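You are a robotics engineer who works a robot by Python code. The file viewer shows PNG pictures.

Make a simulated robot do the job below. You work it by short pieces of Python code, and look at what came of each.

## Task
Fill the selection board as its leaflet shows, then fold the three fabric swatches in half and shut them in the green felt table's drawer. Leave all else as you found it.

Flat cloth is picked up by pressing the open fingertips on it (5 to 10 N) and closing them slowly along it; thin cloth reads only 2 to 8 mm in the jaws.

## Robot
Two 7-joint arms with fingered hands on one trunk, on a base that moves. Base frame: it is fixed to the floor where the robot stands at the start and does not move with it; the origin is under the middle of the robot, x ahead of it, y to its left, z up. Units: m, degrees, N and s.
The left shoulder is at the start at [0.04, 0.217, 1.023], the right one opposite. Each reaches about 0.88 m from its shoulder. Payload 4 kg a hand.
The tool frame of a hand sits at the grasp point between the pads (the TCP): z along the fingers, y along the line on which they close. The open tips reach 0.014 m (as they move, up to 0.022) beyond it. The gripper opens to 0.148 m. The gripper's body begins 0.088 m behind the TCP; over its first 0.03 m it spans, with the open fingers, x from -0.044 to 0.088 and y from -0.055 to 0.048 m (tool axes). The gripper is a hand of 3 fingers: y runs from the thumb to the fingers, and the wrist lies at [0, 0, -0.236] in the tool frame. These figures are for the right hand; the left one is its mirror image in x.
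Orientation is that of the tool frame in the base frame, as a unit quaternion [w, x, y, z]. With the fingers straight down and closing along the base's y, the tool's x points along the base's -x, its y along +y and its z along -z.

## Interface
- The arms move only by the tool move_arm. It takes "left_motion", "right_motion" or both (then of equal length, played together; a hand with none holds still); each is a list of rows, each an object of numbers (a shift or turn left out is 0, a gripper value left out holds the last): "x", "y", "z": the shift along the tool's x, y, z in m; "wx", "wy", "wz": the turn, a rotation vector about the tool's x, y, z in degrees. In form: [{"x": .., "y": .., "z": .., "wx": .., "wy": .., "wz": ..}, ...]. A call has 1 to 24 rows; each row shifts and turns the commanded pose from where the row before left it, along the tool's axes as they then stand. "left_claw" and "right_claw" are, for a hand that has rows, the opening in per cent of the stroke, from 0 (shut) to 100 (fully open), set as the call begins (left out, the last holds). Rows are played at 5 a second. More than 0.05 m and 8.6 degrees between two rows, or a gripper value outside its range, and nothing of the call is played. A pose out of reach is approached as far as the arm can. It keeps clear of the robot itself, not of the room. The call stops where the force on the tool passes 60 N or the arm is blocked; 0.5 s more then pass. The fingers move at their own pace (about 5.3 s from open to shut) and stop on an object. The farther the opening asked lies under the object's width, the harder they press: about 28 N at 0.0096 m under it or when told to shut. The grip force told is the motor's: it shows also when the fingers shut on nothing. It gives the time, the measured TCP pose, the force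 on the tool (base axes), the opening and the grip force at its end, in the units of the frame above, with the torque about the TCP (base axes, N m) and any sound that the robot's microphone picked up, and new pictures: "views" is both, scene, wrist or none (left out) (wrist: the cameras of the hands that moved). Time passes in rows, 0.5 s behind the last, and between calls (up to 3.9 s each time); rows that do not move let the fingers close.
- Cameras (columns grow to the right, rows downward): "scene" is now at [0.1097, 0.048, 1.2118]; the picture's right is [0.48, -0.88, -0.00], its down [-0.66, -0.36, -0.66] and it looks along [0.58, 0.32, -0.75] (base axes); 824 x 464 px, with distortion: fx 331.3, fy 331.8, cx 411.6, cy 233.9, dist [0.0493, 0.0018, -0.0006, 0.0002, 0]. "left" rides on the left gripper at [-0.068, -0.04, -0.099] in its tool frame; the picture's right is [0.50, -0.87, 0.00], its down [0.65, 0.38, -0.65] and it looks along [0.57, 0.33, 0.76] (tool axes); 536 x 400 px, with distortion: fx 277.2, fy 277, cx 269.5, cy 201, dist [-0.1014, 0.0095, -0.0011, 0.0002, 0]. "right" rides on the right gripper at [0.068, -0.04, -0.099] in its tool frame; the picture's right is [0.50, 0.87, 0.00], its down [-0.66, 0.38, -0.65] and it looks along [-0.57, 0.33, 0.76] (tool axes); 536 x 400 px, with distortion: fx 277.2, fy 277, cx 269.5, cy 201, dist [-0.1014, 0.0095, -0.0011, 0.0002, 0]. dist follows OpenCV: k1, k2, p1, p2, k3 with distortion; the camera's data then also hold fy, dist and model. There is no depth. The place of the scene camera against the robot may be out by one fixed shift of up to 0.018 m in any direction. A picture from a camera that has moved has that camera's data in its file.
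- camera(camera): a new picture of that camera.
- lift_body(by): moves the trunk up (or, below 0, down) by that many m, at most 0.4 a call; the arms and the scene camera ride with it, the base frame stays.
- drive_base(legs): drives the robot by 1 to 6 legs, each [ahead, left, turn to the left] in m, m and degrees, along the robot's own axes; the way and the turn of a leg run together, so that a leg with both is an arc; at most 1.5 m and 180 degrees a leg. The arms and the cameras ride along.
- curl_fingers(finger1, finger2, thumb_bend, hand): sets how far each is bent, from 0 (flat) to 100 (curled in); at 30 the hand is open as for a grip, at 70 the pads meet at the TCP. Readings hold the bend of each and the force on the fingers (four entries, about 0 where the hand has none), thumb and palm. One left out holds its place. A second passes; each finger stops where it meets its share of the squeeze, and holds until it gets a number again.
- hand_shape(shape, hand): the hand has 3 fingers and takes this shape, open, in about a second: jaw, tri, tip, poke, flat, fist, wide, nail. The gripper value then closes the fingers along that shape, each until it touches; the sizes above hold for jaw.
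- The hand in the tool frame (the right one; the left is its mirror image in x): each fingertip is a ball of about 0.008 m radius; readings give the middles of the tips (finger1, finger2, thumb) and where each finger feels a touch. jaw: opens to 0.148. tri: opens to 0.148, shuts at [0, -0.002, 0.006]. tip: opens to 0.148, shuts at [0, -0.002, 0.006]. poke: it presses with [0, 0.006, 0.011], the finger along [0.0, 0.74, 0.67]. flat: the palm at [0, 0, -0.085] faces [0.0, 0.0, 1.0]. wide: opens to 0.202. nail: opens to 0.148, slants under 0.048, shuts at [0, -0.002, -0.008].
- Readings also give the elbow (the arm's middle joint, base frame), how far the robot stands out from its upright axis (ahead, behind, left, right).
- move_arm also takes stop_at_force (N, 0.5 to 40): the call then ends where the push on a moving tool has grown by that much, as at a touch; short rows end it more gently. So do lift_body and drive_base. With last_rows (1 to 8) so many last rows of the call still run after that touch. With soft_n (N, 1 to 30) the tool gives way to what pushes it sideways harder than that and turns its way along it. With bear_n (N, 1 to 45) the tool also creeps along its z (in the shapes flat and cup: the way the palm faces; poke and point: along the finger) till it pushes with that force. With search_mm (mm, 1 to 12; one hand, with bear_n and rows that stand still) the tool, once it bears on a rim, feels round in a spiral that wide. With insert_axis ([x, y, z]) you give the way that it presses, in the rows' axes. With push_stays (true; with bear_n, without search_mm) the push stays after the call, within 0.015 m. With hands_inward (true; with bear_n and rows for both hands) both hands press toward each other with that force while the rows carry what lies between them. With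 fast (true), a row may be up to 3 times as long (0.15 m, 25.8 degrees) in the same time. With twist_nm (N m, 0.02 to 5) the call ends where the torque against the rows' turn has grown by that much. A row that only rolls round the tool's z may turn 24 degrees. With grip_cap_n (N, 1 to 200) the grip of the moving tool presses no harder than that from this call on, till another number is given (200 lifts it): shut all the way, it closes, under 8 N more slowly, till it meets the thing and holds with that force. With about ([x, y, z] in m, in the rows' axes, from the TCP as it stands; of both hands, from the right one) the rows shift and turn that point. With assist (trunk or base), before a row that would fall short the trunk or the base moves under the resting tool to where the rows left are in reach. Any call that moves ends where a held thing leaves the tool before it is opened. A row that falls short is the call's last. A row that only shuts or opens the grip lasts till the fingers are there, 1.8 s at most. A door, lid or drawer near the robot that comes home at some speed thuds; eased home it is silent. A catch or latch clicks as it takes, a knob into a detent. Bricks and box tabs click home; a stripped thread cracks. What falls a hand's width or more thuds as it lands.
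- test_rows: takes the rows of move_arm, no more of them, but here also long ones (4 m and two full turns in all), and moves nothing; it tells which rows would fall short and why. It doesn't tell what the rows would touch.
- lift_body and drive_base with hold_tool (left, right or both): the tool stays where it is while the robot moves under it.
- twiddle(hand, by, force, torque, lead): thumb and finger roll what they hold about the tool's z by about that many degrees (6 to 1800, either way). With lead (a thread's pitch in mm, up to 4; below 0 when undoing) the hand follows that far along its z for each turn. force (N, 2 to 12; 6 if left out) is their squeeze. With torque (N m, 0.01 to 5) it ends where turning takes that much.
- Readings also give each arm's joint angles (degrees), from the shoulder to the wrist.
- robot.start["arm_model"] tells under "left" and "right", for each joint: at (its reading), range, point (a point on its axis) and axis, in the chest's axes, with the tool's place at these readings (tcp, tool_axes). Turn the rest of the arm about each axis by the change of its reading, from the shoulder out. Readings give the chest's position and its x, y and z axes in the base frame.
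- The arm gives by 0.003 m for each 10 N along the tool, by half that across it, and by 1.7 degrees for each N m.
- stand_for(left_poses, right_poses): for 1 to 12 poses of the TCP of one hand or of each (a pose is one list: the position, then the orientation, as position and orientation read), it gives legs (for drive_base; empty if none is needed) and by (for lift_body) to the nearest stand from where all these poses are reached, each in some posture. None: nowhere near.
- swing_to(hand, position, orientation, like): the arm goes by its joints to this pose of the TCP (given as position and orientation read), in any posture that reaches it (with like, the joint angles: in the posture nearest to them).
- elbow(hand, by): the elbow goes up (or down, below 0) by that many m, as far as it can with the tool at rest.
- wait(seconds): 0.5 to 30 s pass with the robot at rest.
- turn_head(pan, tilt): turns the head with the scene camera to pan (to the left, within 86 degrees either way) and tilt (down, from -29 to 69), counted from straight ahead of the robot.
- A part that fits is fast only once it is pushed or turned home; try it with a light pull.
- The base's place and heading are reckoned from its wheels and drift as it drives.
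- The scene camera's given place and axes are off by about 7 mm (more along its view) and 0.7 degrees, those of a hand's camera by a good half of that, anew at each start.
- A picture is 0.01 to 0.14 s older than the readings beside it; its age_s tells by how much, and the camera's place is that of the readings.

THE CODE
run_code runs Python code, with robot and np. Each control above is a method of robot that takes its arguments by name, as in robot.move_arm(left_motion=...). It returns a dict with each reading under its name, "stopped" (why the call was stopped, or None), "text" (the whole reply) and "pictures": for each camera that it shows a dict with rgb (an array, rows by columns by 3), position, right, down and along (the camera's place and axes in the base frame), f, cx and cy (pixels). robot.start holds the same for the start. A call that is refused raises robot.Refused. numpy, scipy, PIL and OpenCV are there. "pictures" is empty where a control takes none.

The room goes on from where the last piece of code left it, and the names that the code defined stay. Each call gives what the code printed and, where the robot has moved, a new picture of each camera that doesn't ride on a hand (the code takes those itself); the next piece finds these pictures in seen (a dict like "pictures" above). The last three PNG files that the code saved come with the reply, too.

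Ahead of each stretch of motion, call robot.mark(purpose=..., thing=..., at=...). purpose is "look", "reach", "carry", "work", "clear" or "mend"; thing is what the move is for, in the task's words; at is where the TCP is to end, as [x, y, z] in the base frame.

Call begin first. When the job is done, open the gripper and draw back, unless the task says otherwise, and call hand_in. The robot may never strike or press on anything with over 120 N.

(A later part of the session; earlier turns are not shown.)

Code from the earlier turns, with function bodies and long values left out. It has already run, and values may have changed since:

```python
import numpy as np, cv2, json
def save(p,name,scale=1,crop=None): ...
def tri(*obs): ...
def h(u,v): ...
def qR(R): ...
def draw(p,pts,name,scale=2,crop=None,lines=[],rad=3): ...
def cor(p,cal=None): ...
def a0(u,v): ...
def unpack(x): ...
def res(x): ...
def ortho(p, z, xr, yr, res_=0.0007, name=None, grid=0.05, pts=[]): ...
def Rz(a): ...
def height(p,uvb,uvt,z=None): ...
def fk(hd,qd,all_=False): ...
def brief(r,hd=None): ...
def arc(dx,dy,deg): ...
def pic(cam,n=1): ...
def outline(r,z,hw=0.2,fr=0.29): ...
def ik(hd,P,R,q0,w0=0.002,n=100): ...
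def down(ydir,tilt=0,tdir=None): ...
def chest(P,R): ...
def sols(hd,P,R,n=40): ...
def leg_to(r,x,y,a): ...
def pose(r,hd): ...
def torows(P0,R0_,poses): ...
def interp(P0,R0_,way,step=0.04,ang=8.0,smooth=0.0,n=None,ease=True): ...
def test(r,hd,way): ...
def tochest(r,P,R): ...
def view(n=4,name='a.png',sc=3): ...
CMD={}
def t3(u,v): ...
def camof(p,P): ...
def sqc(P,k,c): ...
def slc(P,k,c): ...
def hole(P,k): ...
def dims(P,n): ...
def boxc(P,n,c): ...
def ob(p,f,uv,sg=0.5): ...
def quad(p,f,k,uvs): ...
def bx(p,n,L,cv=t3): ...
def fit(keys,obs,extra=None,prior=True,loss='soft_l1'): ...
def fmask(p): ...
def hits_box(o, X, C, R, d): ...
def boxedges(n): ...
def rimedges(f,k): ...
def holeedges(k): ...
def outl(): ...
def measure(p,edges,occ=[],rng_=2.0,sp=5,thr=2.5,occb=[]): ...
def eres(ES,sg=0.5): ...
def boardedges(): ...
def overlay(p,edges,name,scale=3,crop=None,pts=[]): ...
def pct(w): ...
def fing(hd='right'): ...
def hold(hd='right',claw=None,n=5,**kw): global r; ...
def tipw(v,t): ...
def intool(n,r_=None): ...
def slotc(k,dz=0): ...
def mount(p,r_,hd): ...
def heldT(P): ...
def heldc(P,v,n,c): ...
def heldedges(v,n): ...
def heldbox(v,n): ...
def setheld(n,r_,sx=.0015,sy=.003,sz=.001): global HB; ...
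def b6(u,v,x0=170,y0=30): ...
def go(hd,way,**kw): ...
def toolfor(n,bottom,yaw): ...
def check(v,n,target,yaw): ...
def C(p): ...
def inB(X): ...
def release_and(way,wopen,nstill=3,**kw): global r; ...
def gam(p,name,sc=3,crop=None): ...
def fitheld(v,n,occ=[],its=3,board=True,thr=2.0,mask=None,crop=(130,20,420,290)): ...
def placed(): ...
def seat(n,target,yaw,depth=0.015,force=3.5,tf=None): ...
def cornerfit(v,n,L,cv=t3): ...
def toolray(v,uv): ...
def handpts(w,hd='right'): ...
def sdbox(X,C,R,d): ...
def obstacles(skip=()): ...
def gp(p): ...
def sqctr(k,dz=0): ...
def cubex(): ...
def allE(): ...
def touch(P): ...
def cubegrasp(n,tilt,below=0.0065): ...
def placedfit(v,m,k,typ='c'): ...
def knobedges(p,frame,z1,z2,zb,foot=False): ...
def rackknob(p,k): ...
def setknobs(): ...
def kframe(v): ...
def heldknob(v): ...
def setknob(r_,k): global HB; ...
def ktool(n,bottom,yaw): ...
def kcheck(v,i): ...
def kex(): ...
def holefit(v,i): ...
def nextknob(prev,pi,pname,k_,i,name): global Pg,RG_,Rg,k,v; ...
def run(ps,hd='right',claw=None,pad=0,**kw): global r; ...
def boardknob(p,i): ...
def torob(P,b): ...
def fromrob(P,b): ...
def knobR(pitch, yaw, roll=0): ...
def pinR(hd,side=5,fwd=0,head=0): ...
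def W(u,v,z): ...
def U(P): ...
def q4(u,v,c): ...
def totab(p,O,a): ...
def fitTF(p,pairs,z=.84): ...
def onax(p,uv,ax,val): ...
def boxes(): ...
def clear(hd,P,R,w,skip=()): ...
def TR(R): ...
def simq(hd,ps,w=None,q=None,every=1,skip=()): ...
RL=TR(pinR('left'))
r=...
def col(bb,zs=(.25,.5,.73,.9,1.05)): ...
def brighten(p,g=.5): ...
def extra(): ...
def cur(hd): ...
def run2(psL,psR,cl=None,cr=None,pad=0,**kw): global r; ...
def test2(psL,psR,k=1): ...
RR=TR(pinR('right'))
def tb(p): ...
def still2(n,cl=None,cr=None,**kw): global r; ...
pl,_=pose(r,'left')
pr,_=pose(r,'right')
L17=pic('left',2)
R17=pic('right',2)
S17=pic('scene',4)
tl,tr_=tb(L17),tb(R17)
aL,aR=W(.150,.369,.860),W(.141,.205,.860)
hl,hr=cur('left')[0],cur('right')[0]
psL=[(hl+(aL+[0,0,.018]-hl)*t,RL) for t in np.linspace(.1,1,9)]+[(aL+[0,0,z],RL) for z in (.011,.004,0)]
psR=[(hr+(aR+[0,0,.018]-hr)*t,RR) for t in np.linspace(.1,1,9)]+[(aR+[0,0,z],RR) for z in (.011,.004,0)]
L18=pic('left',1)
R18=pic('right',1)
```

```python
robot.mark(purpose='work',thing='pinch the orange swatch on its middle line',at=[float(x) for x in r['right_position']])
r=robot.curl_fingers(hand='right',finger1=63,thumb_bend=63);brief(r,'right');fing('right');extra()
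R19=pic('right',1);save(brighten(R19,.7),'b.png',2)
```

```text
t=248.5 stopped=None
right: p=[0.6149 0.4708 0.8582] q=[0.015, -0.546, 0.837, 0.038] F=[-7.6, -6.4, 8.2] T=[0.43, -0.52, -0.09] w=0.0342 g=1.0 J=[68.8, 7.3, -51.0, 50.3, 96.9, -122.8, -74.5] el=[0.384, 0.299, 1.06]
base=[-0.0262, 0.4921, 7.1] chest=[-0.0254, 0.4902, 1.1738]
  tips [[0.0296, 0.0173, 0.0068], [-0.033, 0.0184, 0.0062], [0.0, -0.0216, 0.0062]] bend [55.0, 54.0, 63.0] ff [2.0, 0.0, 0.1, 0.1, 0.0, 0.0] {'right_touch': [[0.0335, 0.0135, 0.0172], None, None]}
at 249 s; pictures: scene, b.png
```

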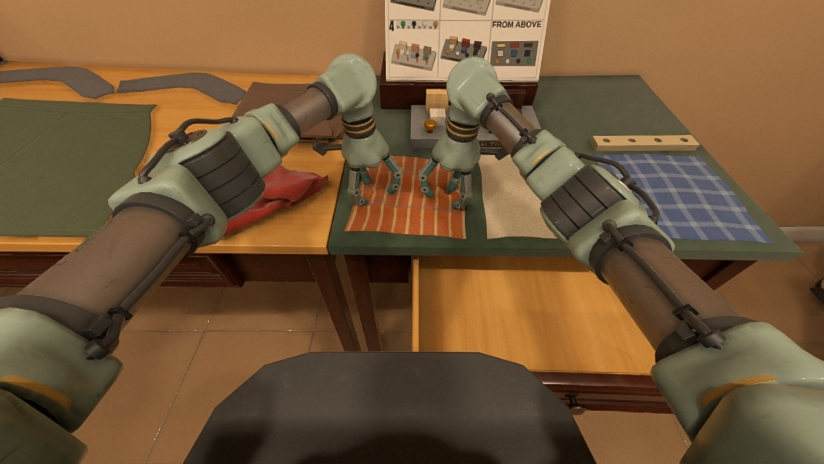

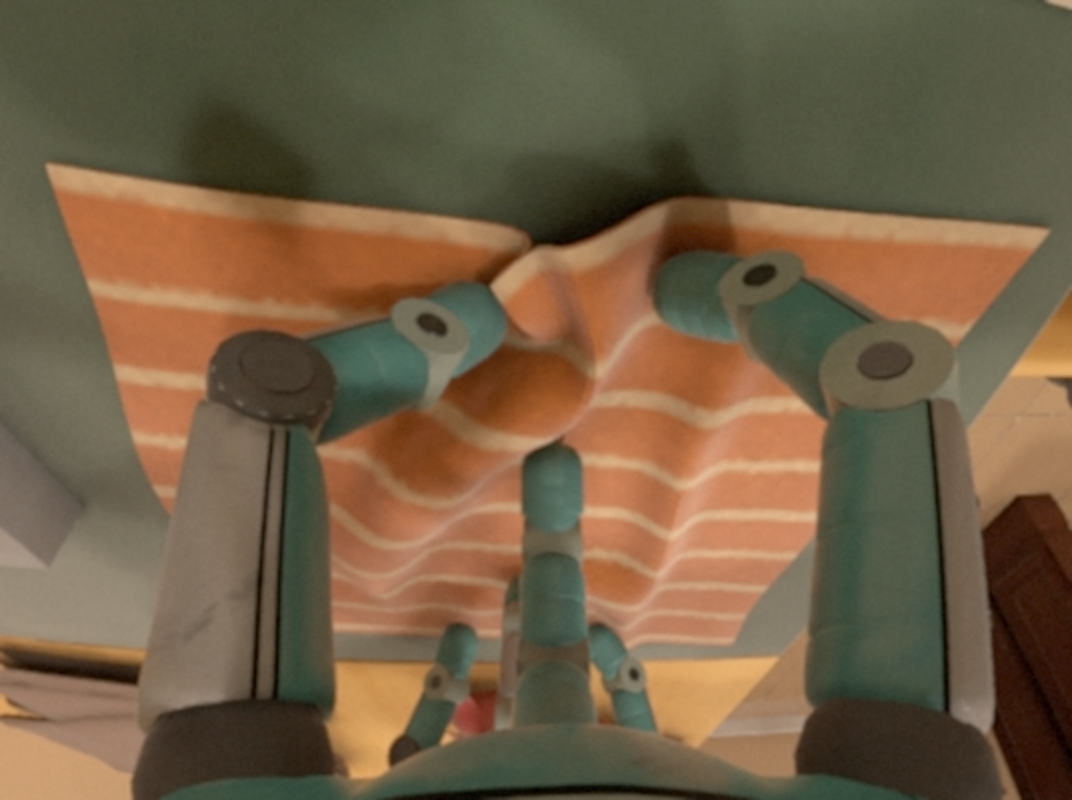

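```python
r=robot.curl_fingers(hand='right',finger1=70);brief(r,'right');fing('right');extra()
R19=pic('right',1);save(brighten(R19,.7),'a.png',2)
r=robot.curl_fingers(hand='right',thumb_bend=71);brief(r,'right');fing('right');extra()
R20=pic('right',1);save(brighten(R20,.7),'b.png',2)
```

```text
t=249.4 stopped=None
right: p=[0.6144 0.4708 0.86  ] q=[0.014, -0.547, 0.836, 0.038] F=[-8.4, -7.4, 11.8] T=[0.29, -0.43, -0.08] w=0.0333 g=1.4 J=[69.0, 7.2, -51.0, 50.1, 97.2, -123.2, -74.5] el=[0.385, 0.299, 1.062]
base=[-0.0262, 0.4921, 7.1] chest=[-0.0259, 0.4902, 1.1738]
  tips [[0.0295, 0.0178, 0.0084], [-0.033, 0.0184, 0.0062], [0.0001, -0.0208, 0.0056]] bend [55.0, 54.0, 63.0] ff [3.4, 0.0, 0.0, 0.0, 0.0, 0.0] {'right_touch': [[0.0322, 0.013, 0.0178], None, None]}
t=250.3 stopped=None
right: p=[0.6146 0.4709 0.86  ] q=[0.013, -0.547, 0.836, 0.038] F=[-8.9, -7.9, 12.2] T=[0.3, -0.38, -0.08] w=0.0226 g=2.2 J=[69.1, 7.1, -51.0, 49.8, 97.1, -123.2, -74.7] el=[0.385, 0.3, 1.062]
base=[-0.0262, 0.4922, 7.1] chest=[-0.0261, 0.4902, 1.1738]
  tips [[0.0295, 0.0178, 0.0084], [-0.033, 0.0184, 0.0062], [-0.0007, -0.0054, 0.0053]] bend [55.0, 54.0, 70.0] ff [3.5, 0.0, 0.1, 0.0, 0.0, 0.0] {'right_touch': [[0.0315, 0.0131, 0.0184], None, None]}
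at 250 s; pictures: scene, a.png, b.png
```

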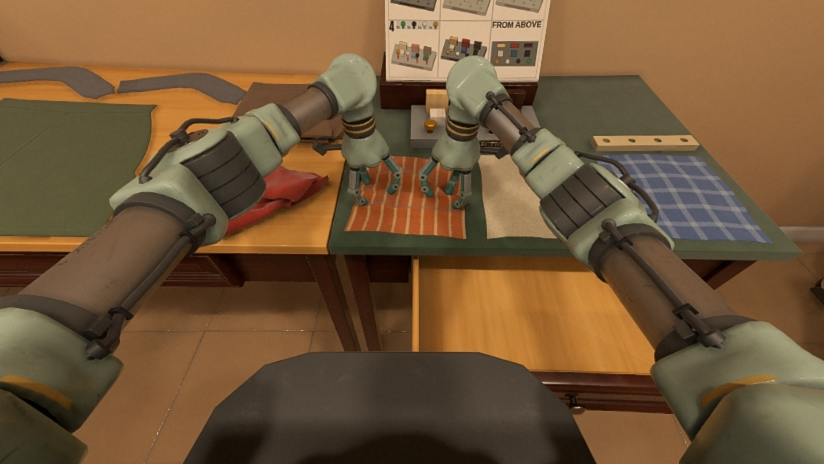

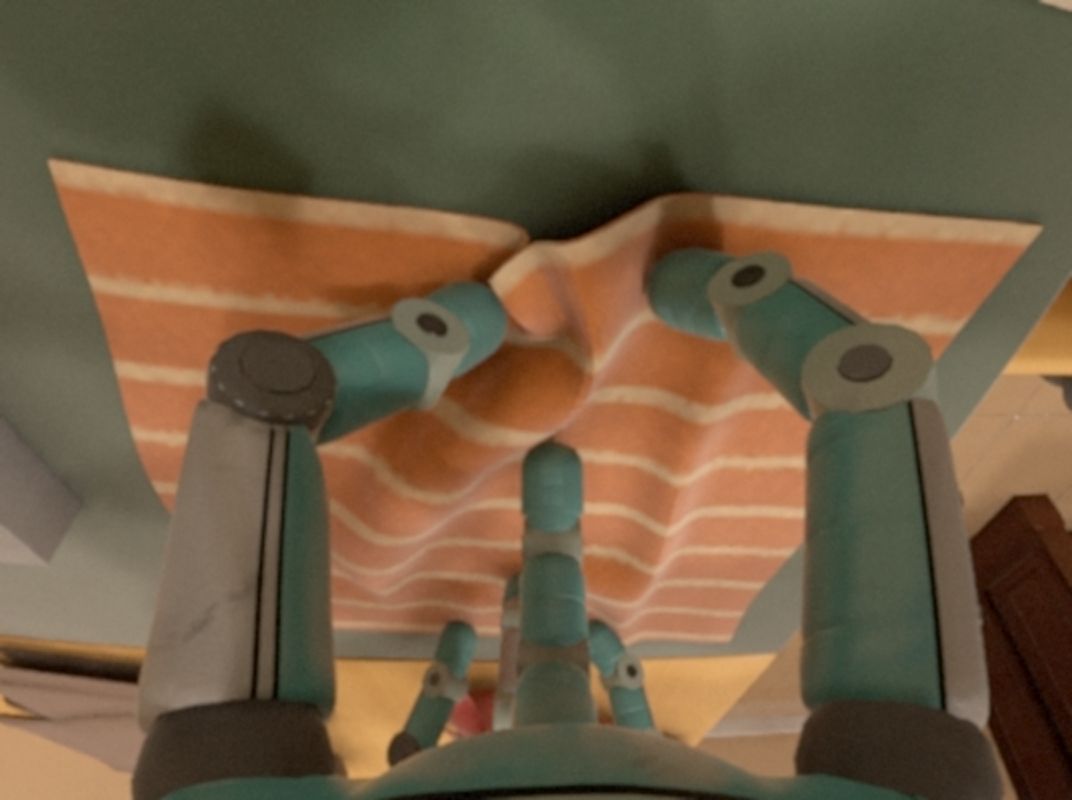

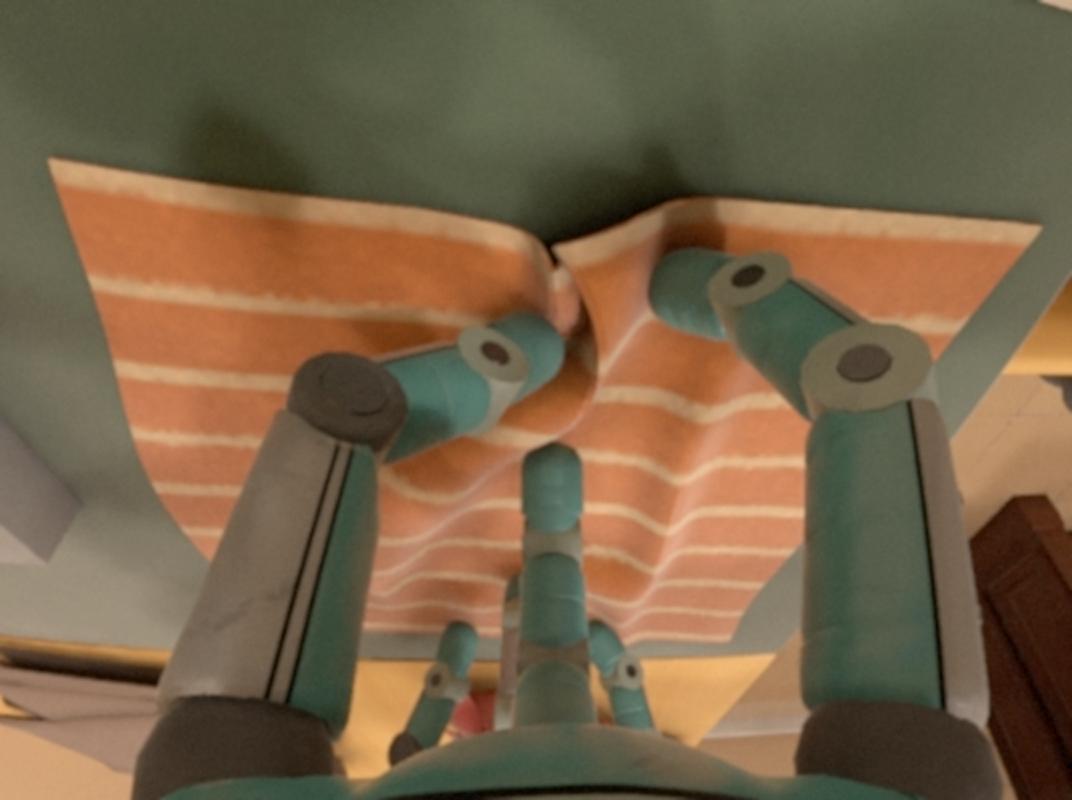

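```python
robot.mark(purpose='mend',thing='pinch the orange swatch on its middle line',at=[float(x) for x in np.array(r['right_position'])+[0,0,.001]])
r=robot.move_arm(left_motion=[dict(z=-.0018),dict(x=0.)],right_motion=[dict(z=-.0025),dict(x=0.)]);brief(r);fing('left');fing('right');CMD.clear()
r=robot.curl_fingers(hand='right',finger1=63);brief(r,'right');fing('right');extra()
R20=pic('right',1);save(brighten(R20,.7),'b.png',2)
```

```text
t=251.3 stopped=None
left: p=[0.6059 0.6349 0.8564] q=[0.035, 0.892, -0.45, 0.021] F=[-2.1, -4.6, 2.5] T=[1.0, -0.57, -0.09] w=0.0587 g=0.1 J=[77.2, 5.1, -73.1, 41.4, 107.6, -106.5, -82.4] el=[0.341, 0.757, 1.102]
right: p=[0.615  0.4712 0.8604] q=[0.014, -0.547, 0.836, 0.038] F=[-8.2, -7.6, 7.9] T=[0.48, -0.51, -0.08] w=0.0232 g=0.8 J=[69.1, 7.3, -51.0, 50.4, 97.4, -123.4, -74.3] el=[0.385, 0.299, 1.062]
base=[-0.0262, 0.4922, 7.1] chest=[-0.0248, 0.4904, 1.1737]
  tips [[-0.0328, 0.0189, 0.0057], [0.0327, 0.0194, 0.0052], [-0.0001, -0.0372, 0.0062]] bend [54.0, 54.0, 54.0] ff [0.1, 0.1, 0.0, 0.0, 0.1, 0.0] {}
  tips [[0.0295, 0.0178, 0.0084], [-0.033, 0.0184, 0.0062], [-0.0007, -0.0054, 0.0053]] bend [55.0, 54.0, 70.0] ff [2.0, 0.0, 0.0, 0.0, 0.1, 0.0] {'right_touch': [[0.0333, 0.0138, 0.0184], None, None]}
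t=252.5 stopped=None
right: p=[0.6152 0.472  0.8557] q=[0.019, -0.546, 0.836, 0.039] F=[-5.3, -4.7, -0.8] T=[0.69, -0.92, -0.15] w=0.0038 g=0.0 J=[68.3, 7.8, -50.9, 51.9, 96.8, -122.5, -74.1] el=[0.383, 0.295, 1.057]
base=[-0.0261, 0.4922, 7.1] chest=[-0.0232, 0.4906, 1.1737]
  tips [[0.0127, 0.0083, 0.0044], [-0.033, 0.0184, 0.0062], [-0.0007, -0.0054, 0.0053]] bend [67.0, 54.0, 70.0] ff [0.0, 0.1, 0.0, 0.0, 0.0, 0.1] {}
at 253 s; pictures: scene, b.png
```

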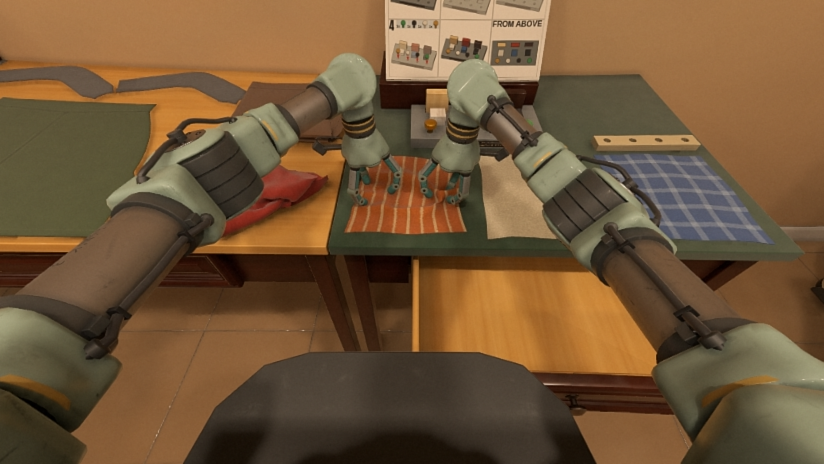

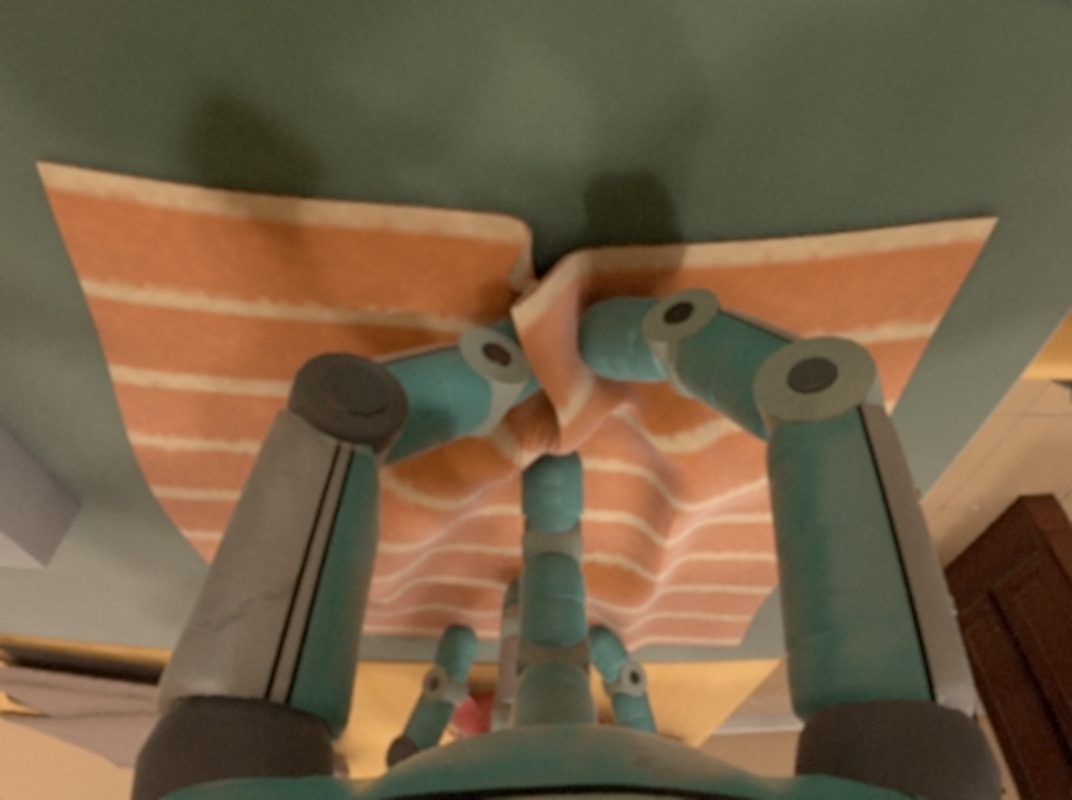

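```python
robot.mark(purpose='work',thing='pinch the orange swatch on its middle line',at=[float(x) for x in r['right_position']])
r=robot.curl_fingers(hand='right',finger1=72,thumb_bend=72);brief(r,'right');fing('right');extra()
R20=pic('right',1);save(brighten(R20,.7),'b.png',2)
r=robot.curl_fingers(hand='left',finger1=66,thumb_bend=66);brief(r,'left');fing('left');extra()
L20=pic('left',1);save(brighten(L20,.7),'a.png',2)
```

```text
t=253.6 stopped=None
right: p=[0.6145 0.4718 0.8564] q=[0.019, -0.546, 0.836, 0.039] F=[-7.3, -4.8, 0.4] T=[0.65, -0.86, -0.13] w=0.0011 g=0.1 J=[68.3, 7.9, -50.9, 51.9, 96.9, -122.6, -74.1] el=[0.383, 0.295, 1.057]
base=[-0.0262, 0.4921, 7.1] chest=[-0.024, 0.4906, 1.1737]
  tips [[0.0097, 0.006, 0.0065], [-0.033, 0.0184, 0.0062], [-0.0007, -0.0054, 0.0053]] bend [68.0, 54.0, 70.0] ff [0.0, 0.1, 0.1, 0.0, 0.0, 0.0] {}
t=254.8 stopped=None
left: p=[0.6042 0.636  0.8589] q=[0.036, 0.892, -0.45, 0.016] F=[-9.0, -2.6, 9.3] T=[1.13, -0.25, -0.11] w=0.0296 g=0.1 J=[77.5, 4.8, -73.1, 40.9, 108.2, -107.5, -82.2] el=[0.341, 0.756, 1.104]
base=[-0.0262, 0.4922, 7.1] chest=[-0.0254, 0.4909, 1.1738]
  tips [[-0.0296, 0.0177, 0.0089], [0.0327, 0.0194, 0.0052], [-0.0002, -0.0164, 0.0063]] bend [55.0, 54.0, 66.0] ff [0.0, 0.0, 0.1, 0.1, 0.0, 0.0] {}
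at 255 s; pictures: scene, b.png, a.png
```

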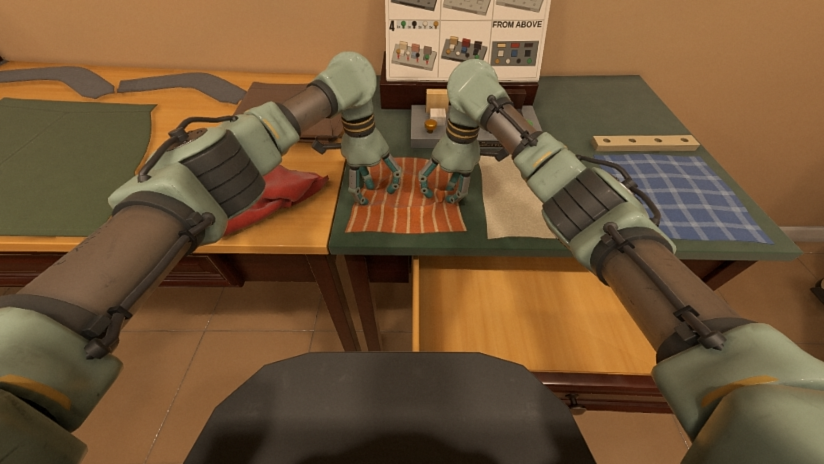

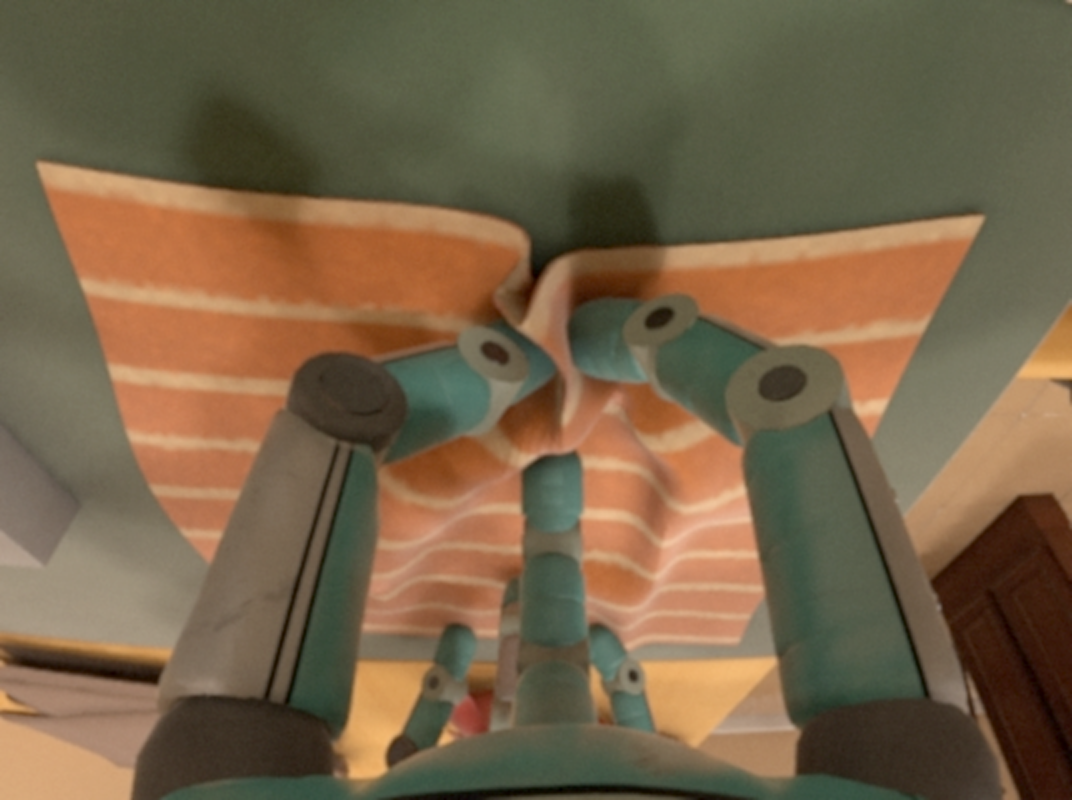

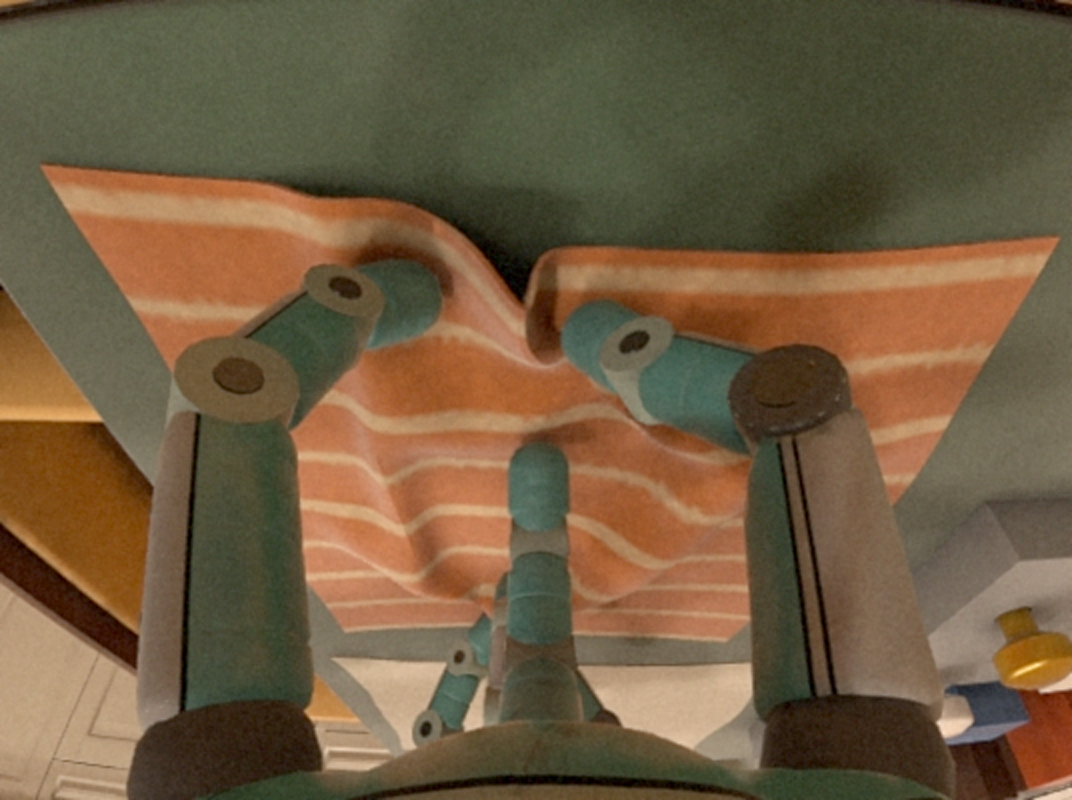

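```python
r=robot.move_arm(left_motion=[dict(z=-.0012)]);brief(r,'left');fing('left')
r=robot.curl_fingers(hand='left',finger1=72);brief(r,'left');fing('left');extra()
L20=pic('left',1);save(brighten(L20,.7),'a.png',2)
```

```text
t=255.6 stopped=None
left: p=[0.6045 0.6354 0.8585] q=[0.036, 0.892, -0.45, 0.018] F=[-6.8, -3.4, 4.7] T=[0.97, -0.45, -0.11] w=0.022 g=0.1 J=[77.4, 5.1, -73.1, 41.5, 108.1, -107.3, -81.9] el=[0.341, 0.757, 1.103]
base=[-0.0262, 0.4921, 7.1] chest=[-0.0247, 0.4908, 1.1737]
  tips [[-0.0229, 0.0141, 0.0091], [0.0327, 0.0194, 0.0052], [-0.0011, -0.0147, 0.006]] bend [59.0, 54.0, 66.0] ff [0.0, 0.1, 0.1, 0.0, 0.0, 0.1] {}
t=257.6 stopped=None
left: p=[0.6065 0.6352 0.8554] q=[0.037, 0.892, -0.45, 0.023] F=[-4.0, -6.5, -0.2] T=[1.03, -0.73, -0.07] w=0.0034 g=0.1 J=[77.1, 5.3, -73.0, 41.7, 107.5, -106.4, -82.4] el=[0.34, 0.758, 1.101]
base=[-0.0262, 0.4922, 7.1] chest=[-0.0237, 0.4906, 1.1737]
  tips [[-0.0041, 0.0029, 0.0035], [0.0327, 0.0194, 0.0052], [-0.0011, -0.0147, 0.006]] bend [72.0, 54.0, 66.0] ff [0.0, 0.0, 0.0, 0.0, 0.0, 0.0] {}
at 258 s; pictures: scene, a.png
```

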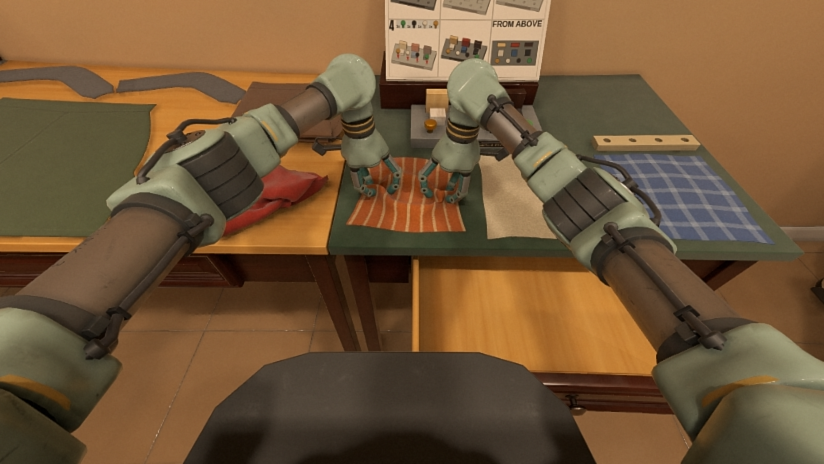

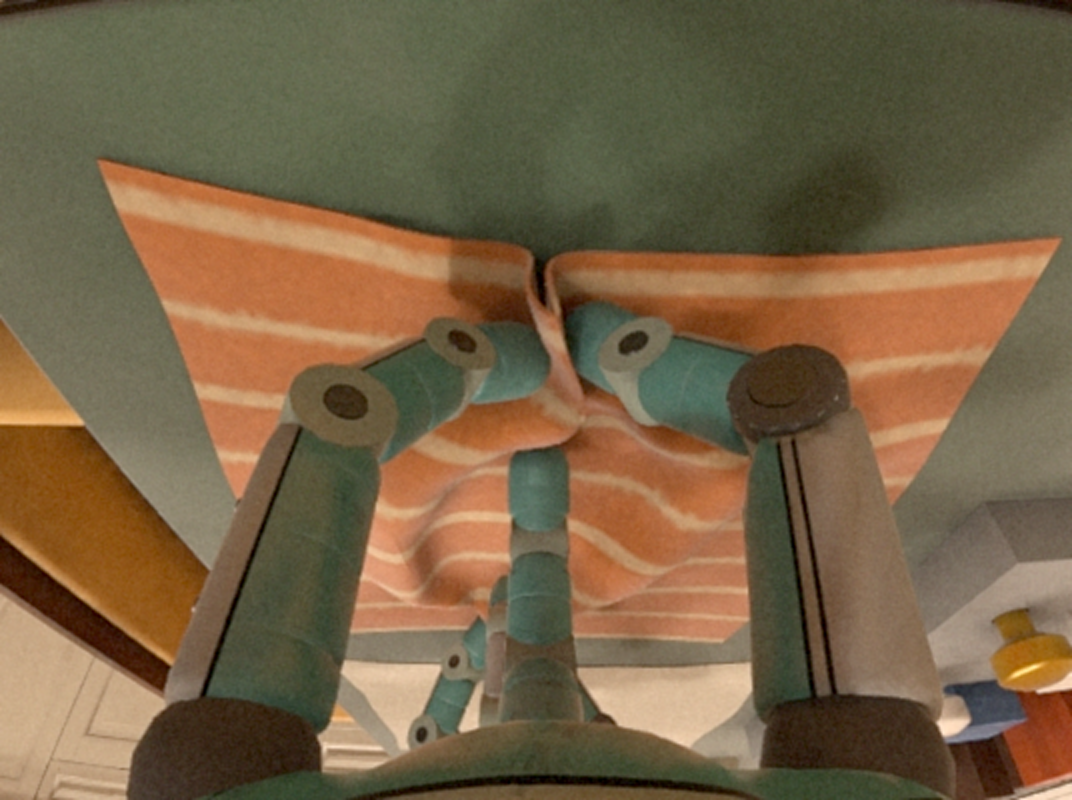

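```python
r=robot.curl_fingers(hand='left',finger1=71.5,thumb_bend=72);brief(r,'left');fing('left');extra()
CMD.clear()
pl,_=pose(r,'left');pr,_=pose(r,'right')
zs=(.004,.011,.02,.03,.04)
psL=[(pl+[0,0,z],RL) for z in zs];psR=[(pr+[0,0,z],RR) for z in zs]
robot.mark(purpose='work',thing='fold the orange swatch by lifting its middle line',at=[float(x) for x in psR[-1][0]])
run2(psL,psR);fing('left');fing('right')
L21=pic('left',1);R21=pic('right',1);S21=pic('scene',3)
save(brighten(L21,.7),'a.png',2);save(brighten(R21,.7),'b.png',2);save(brighten(S21,.7),'c.png',6,crop=(325,130,505,260))
```

```text
t=258.6 stopped=None
left: p=[0.6072 0.6355 0.8561] q=[0.035, 0.892, -0.45, 0.023] F=[-1.7, -4.1, 2.0] T=[0.95, -0.71, -0.08] w=0.0015 g=0.1 J=[77.2, 5.2, -73.0, 41.7, 107.4, -106.4, -82.4] el=[0.34, 0.758, 1.102]
base=[-0.0261, 0.4922, 7.1] chest=[-0.0236, 0.4908, 1.1737]
  tips [[-0.0048, 0.0059, 0.005], [0.0327, 0.0194, 0.0052], [-0.0009, -0.0101, 0.0068]] bend [70.0, 54.0, 70.0] ff [0.0, 0.0, 0.0, 0.0, 0.0, 0.1] {}
t=260.6 stopped=None
left: p=[0.6068 0.6354 0.895 ] q=[0.039, 0.89, -0.454, 0.024] F=[-3.4, -4.9, -1.2] T=[0.81, -0.73, -0.09] w=0.0013 g=0.1 J=[80.1, 6.7, -71.9, 45.3, 111.7, -111.6, -78.2] el=[0.342, 0.768, 1.121]
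right: p=[0.6155 0.4726 0.8952] q=[0.02, -0.546, 0.836, 0.04] F=[-5.9, -3.3, -4.1] T=[0.68, -0.98, -0.17] w=0.0009 g=0.0 J=[71.5, 8.6, -51.1, 54.2, 103.1, -128.5, -68.4] el=[0.3899, 0.291, 1.077]
base=[-0.0262, 0.4922, 7.1] chest=[-0.0224, 0.4909, 1.1737]
left at [0.1487 0.3687 0.895 ] err mm [-0.4 -0.1 -1.1]
right at [0.1394 0.206  0.8952] err mm [ 1.   0.6 -1.3]
  tips [[-0.0058, 0.0067, 0.0061], [0.0327, 0.0194, 0.0052], [0.0007, -0.0076, 0.0061]] bend [69.0, 54.0, 70.0] ff [0.0, 0.1, 0.0, 0.0, 0.1, 0.0] {}
  tips [[0.01, 0.006, 0.006], [-0.033, 0.0184, 0.0062], [0.0004, -0.007, 0.006]] bend [68.0, 54.0, 70.0] ff [0.1, 0.0, 0.0, 0.0, 0.0, 0.0] {}
at 261 s; pictures: scene, a.png, b.png, c.png
```

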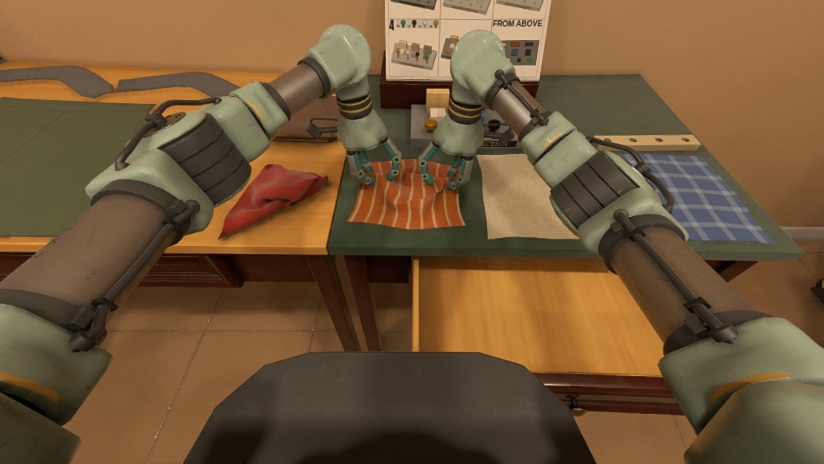

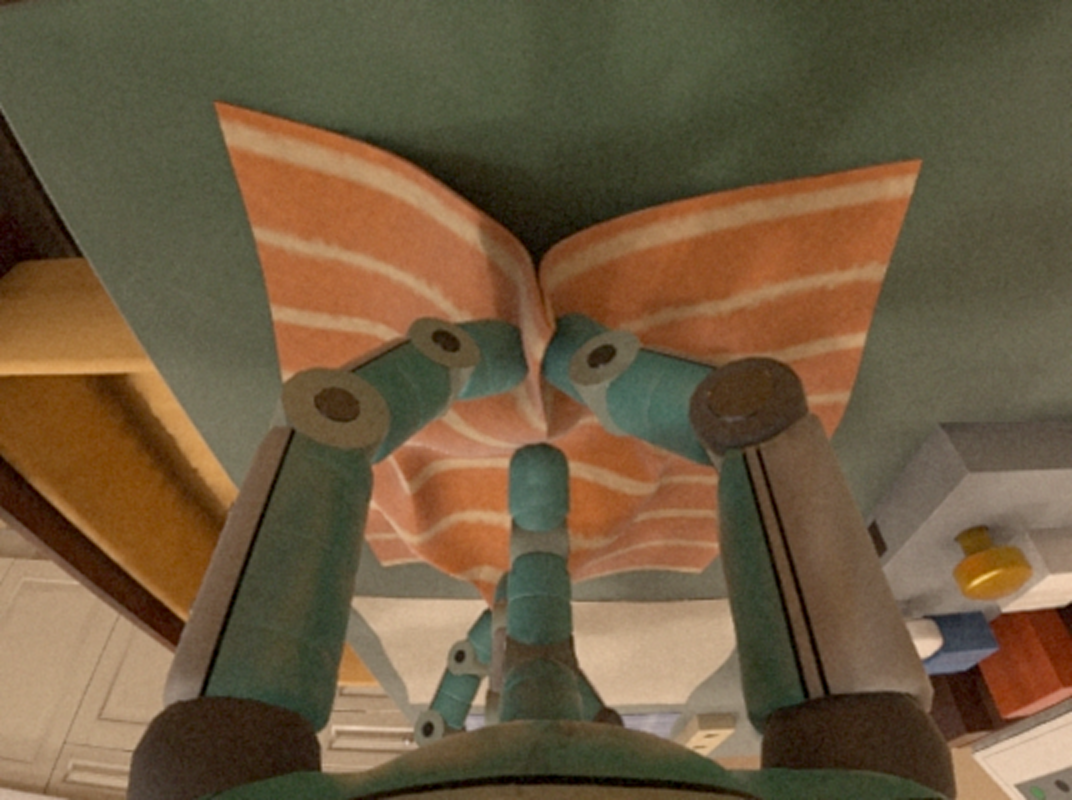

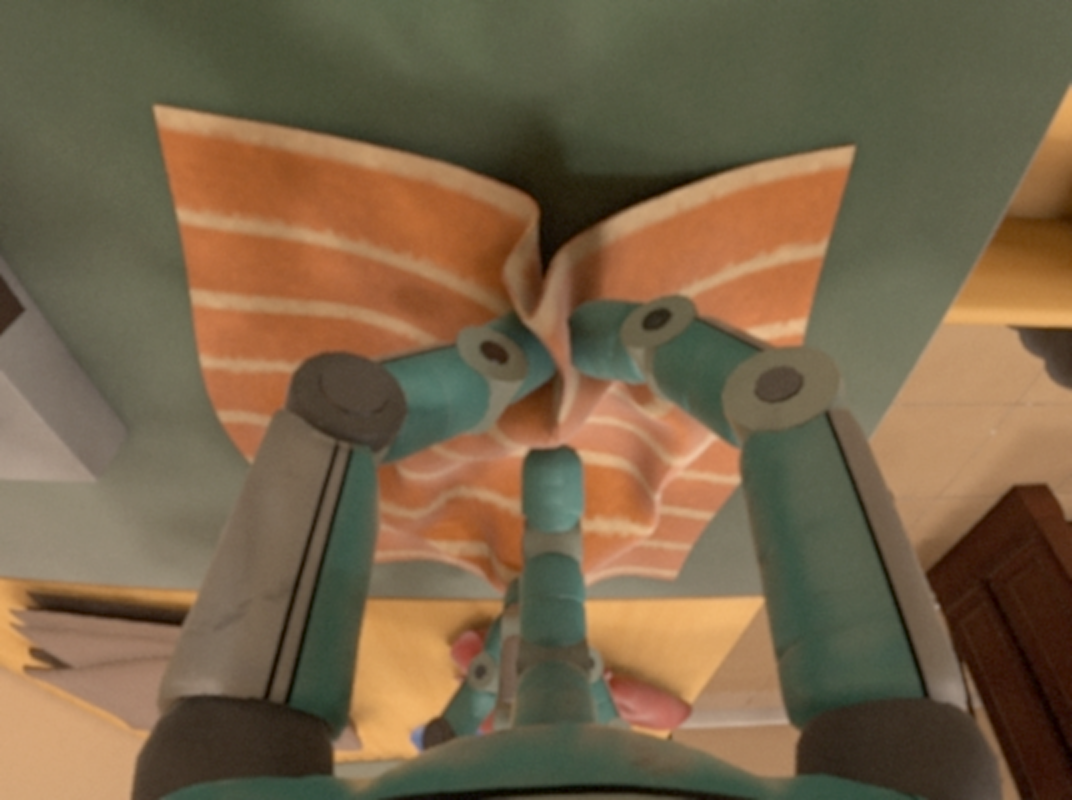

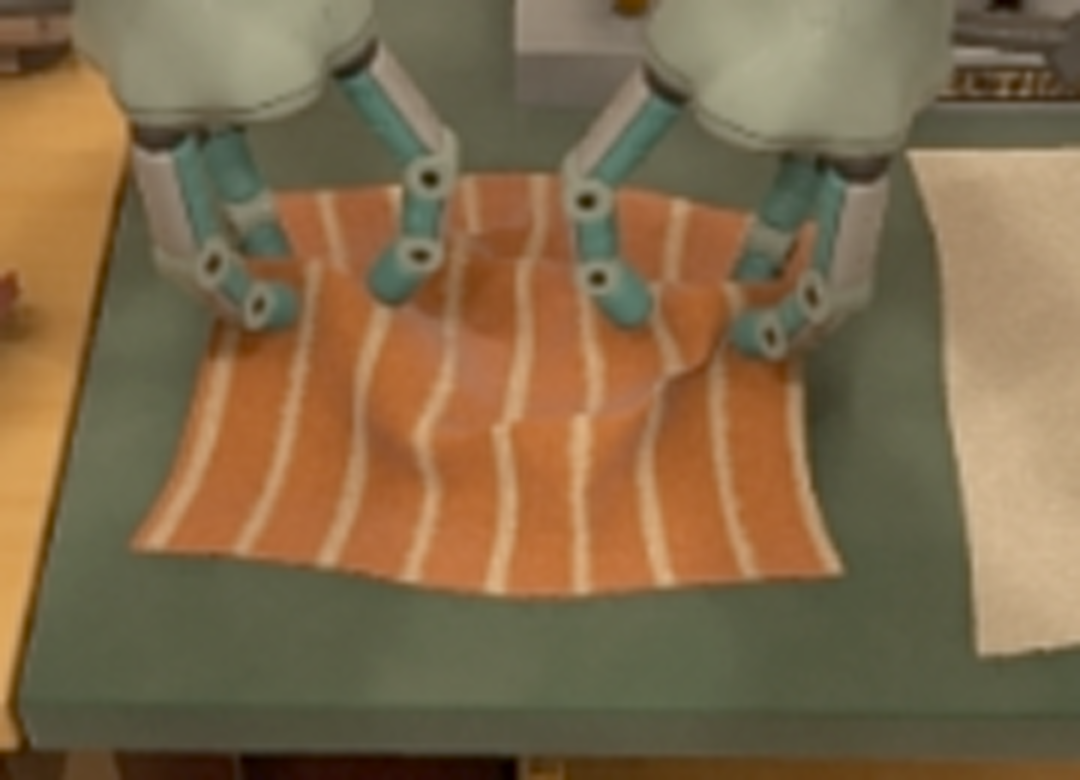

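```python
def pair(u,v,z,sep,fwd=0,side=5):
    return (W(u,v+sep/2,z),TR(pinR('left',side,fwd))),(W(u,v-sep/2,z),TR(pinR('right',side,fwd)))
def path2(ws,step=.025,ang=6,smooth=.02,n=None):
    wl=[pair(*w)[0] for w in ws];wr=[pair(*w)[1] for w in ws]
    a=interp(*cur('left'),wl,step,ang,smooth,n);m=len(a)
    c=interp(*cur('right'),wr,step,ang,smooth,n)
    if len(c)!=m:
        m=max(m,len(c));a=interp(*cur('left'),wl,step,ang,smooth,m);c=interp(*cur('right'),wr,step,ang,smooth,m)
    return a,c
psL,psR=path2([(.143,.287,.925,.186),(.135,.287,.99,.192)],step=.018)
robot.mark(purpose='work',thing='fold the orange swatch by lifting its middle line',at=[float(x) for x in psR[-1][0]])
run2(psL,psR);fing('left');fing('right')
L21=pic('left',1);R21=pic('right',1);S21=pic('scene',3)
save(brighten(L21,.7),'a.png',2);save(brighten(R21,.7),'b.png',2);save(brighten(S21,.7),'c.png',6,crop=(315,100,505,260))
```

```text
t=263.5 stopped=None
left: p=[0.5911 0.6482 0.9892] q=[0.04, 0.89, -0.454, 0.025] F=[-4.0, -6.9, -1.9] T=[1.08, -0.81, -0.08] w=0.0013 g=0.1 J=[88.2, 11.4, -72.1, 54.0, 124.9, -123.4, -66.3] el=[0.3399, 0.798, 1.172]
right: p=[0.6141 0.4581 0.9883] q=[0.02, -0.546, 0.837, 0.04] F=[-6.1, -2.9, -4.3] T=[0.68, -0.99, -0.16] w=0.0009 g=0.1 J=[81.1, 11.5, -54.2, 56.6, 120.2, -139.8, -57.4] el=[0.401, 0.275, 1.136]
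base=[-0.0262, 0.4922, 7.1] chest=[-0.0222, 0.491, 1.1737]
left at [0.1345 0.3832 0.9892] err mm [-0.5  0.2 -0.8]
right at [0.1364 0.1917 0.9883] err mm [ 1.4  0.7 -1.7]
  tips [[-0.0074, 0.0065, 0.0074], [0.0327, 0.0194, 0.0052], [0.0007, -0.0076, 0.0061]] bend [69.0, 54.0, 70.0] ff [0.0, 0.0, 0.0, 0.1, 0.1, 0.0] {}
  tips [[0.01, 0.006, 0.006], [-0.033, 0.0184, 0.0062], [0.0004, -0.007, 0.006]] bend [68.0, 54.0, 70.0] ff [0.1, 0.0, 0.0, 0.0, 0.0, 0.0] {}
at 264 s; pictures: scene, a.png, b.png, c.png
```

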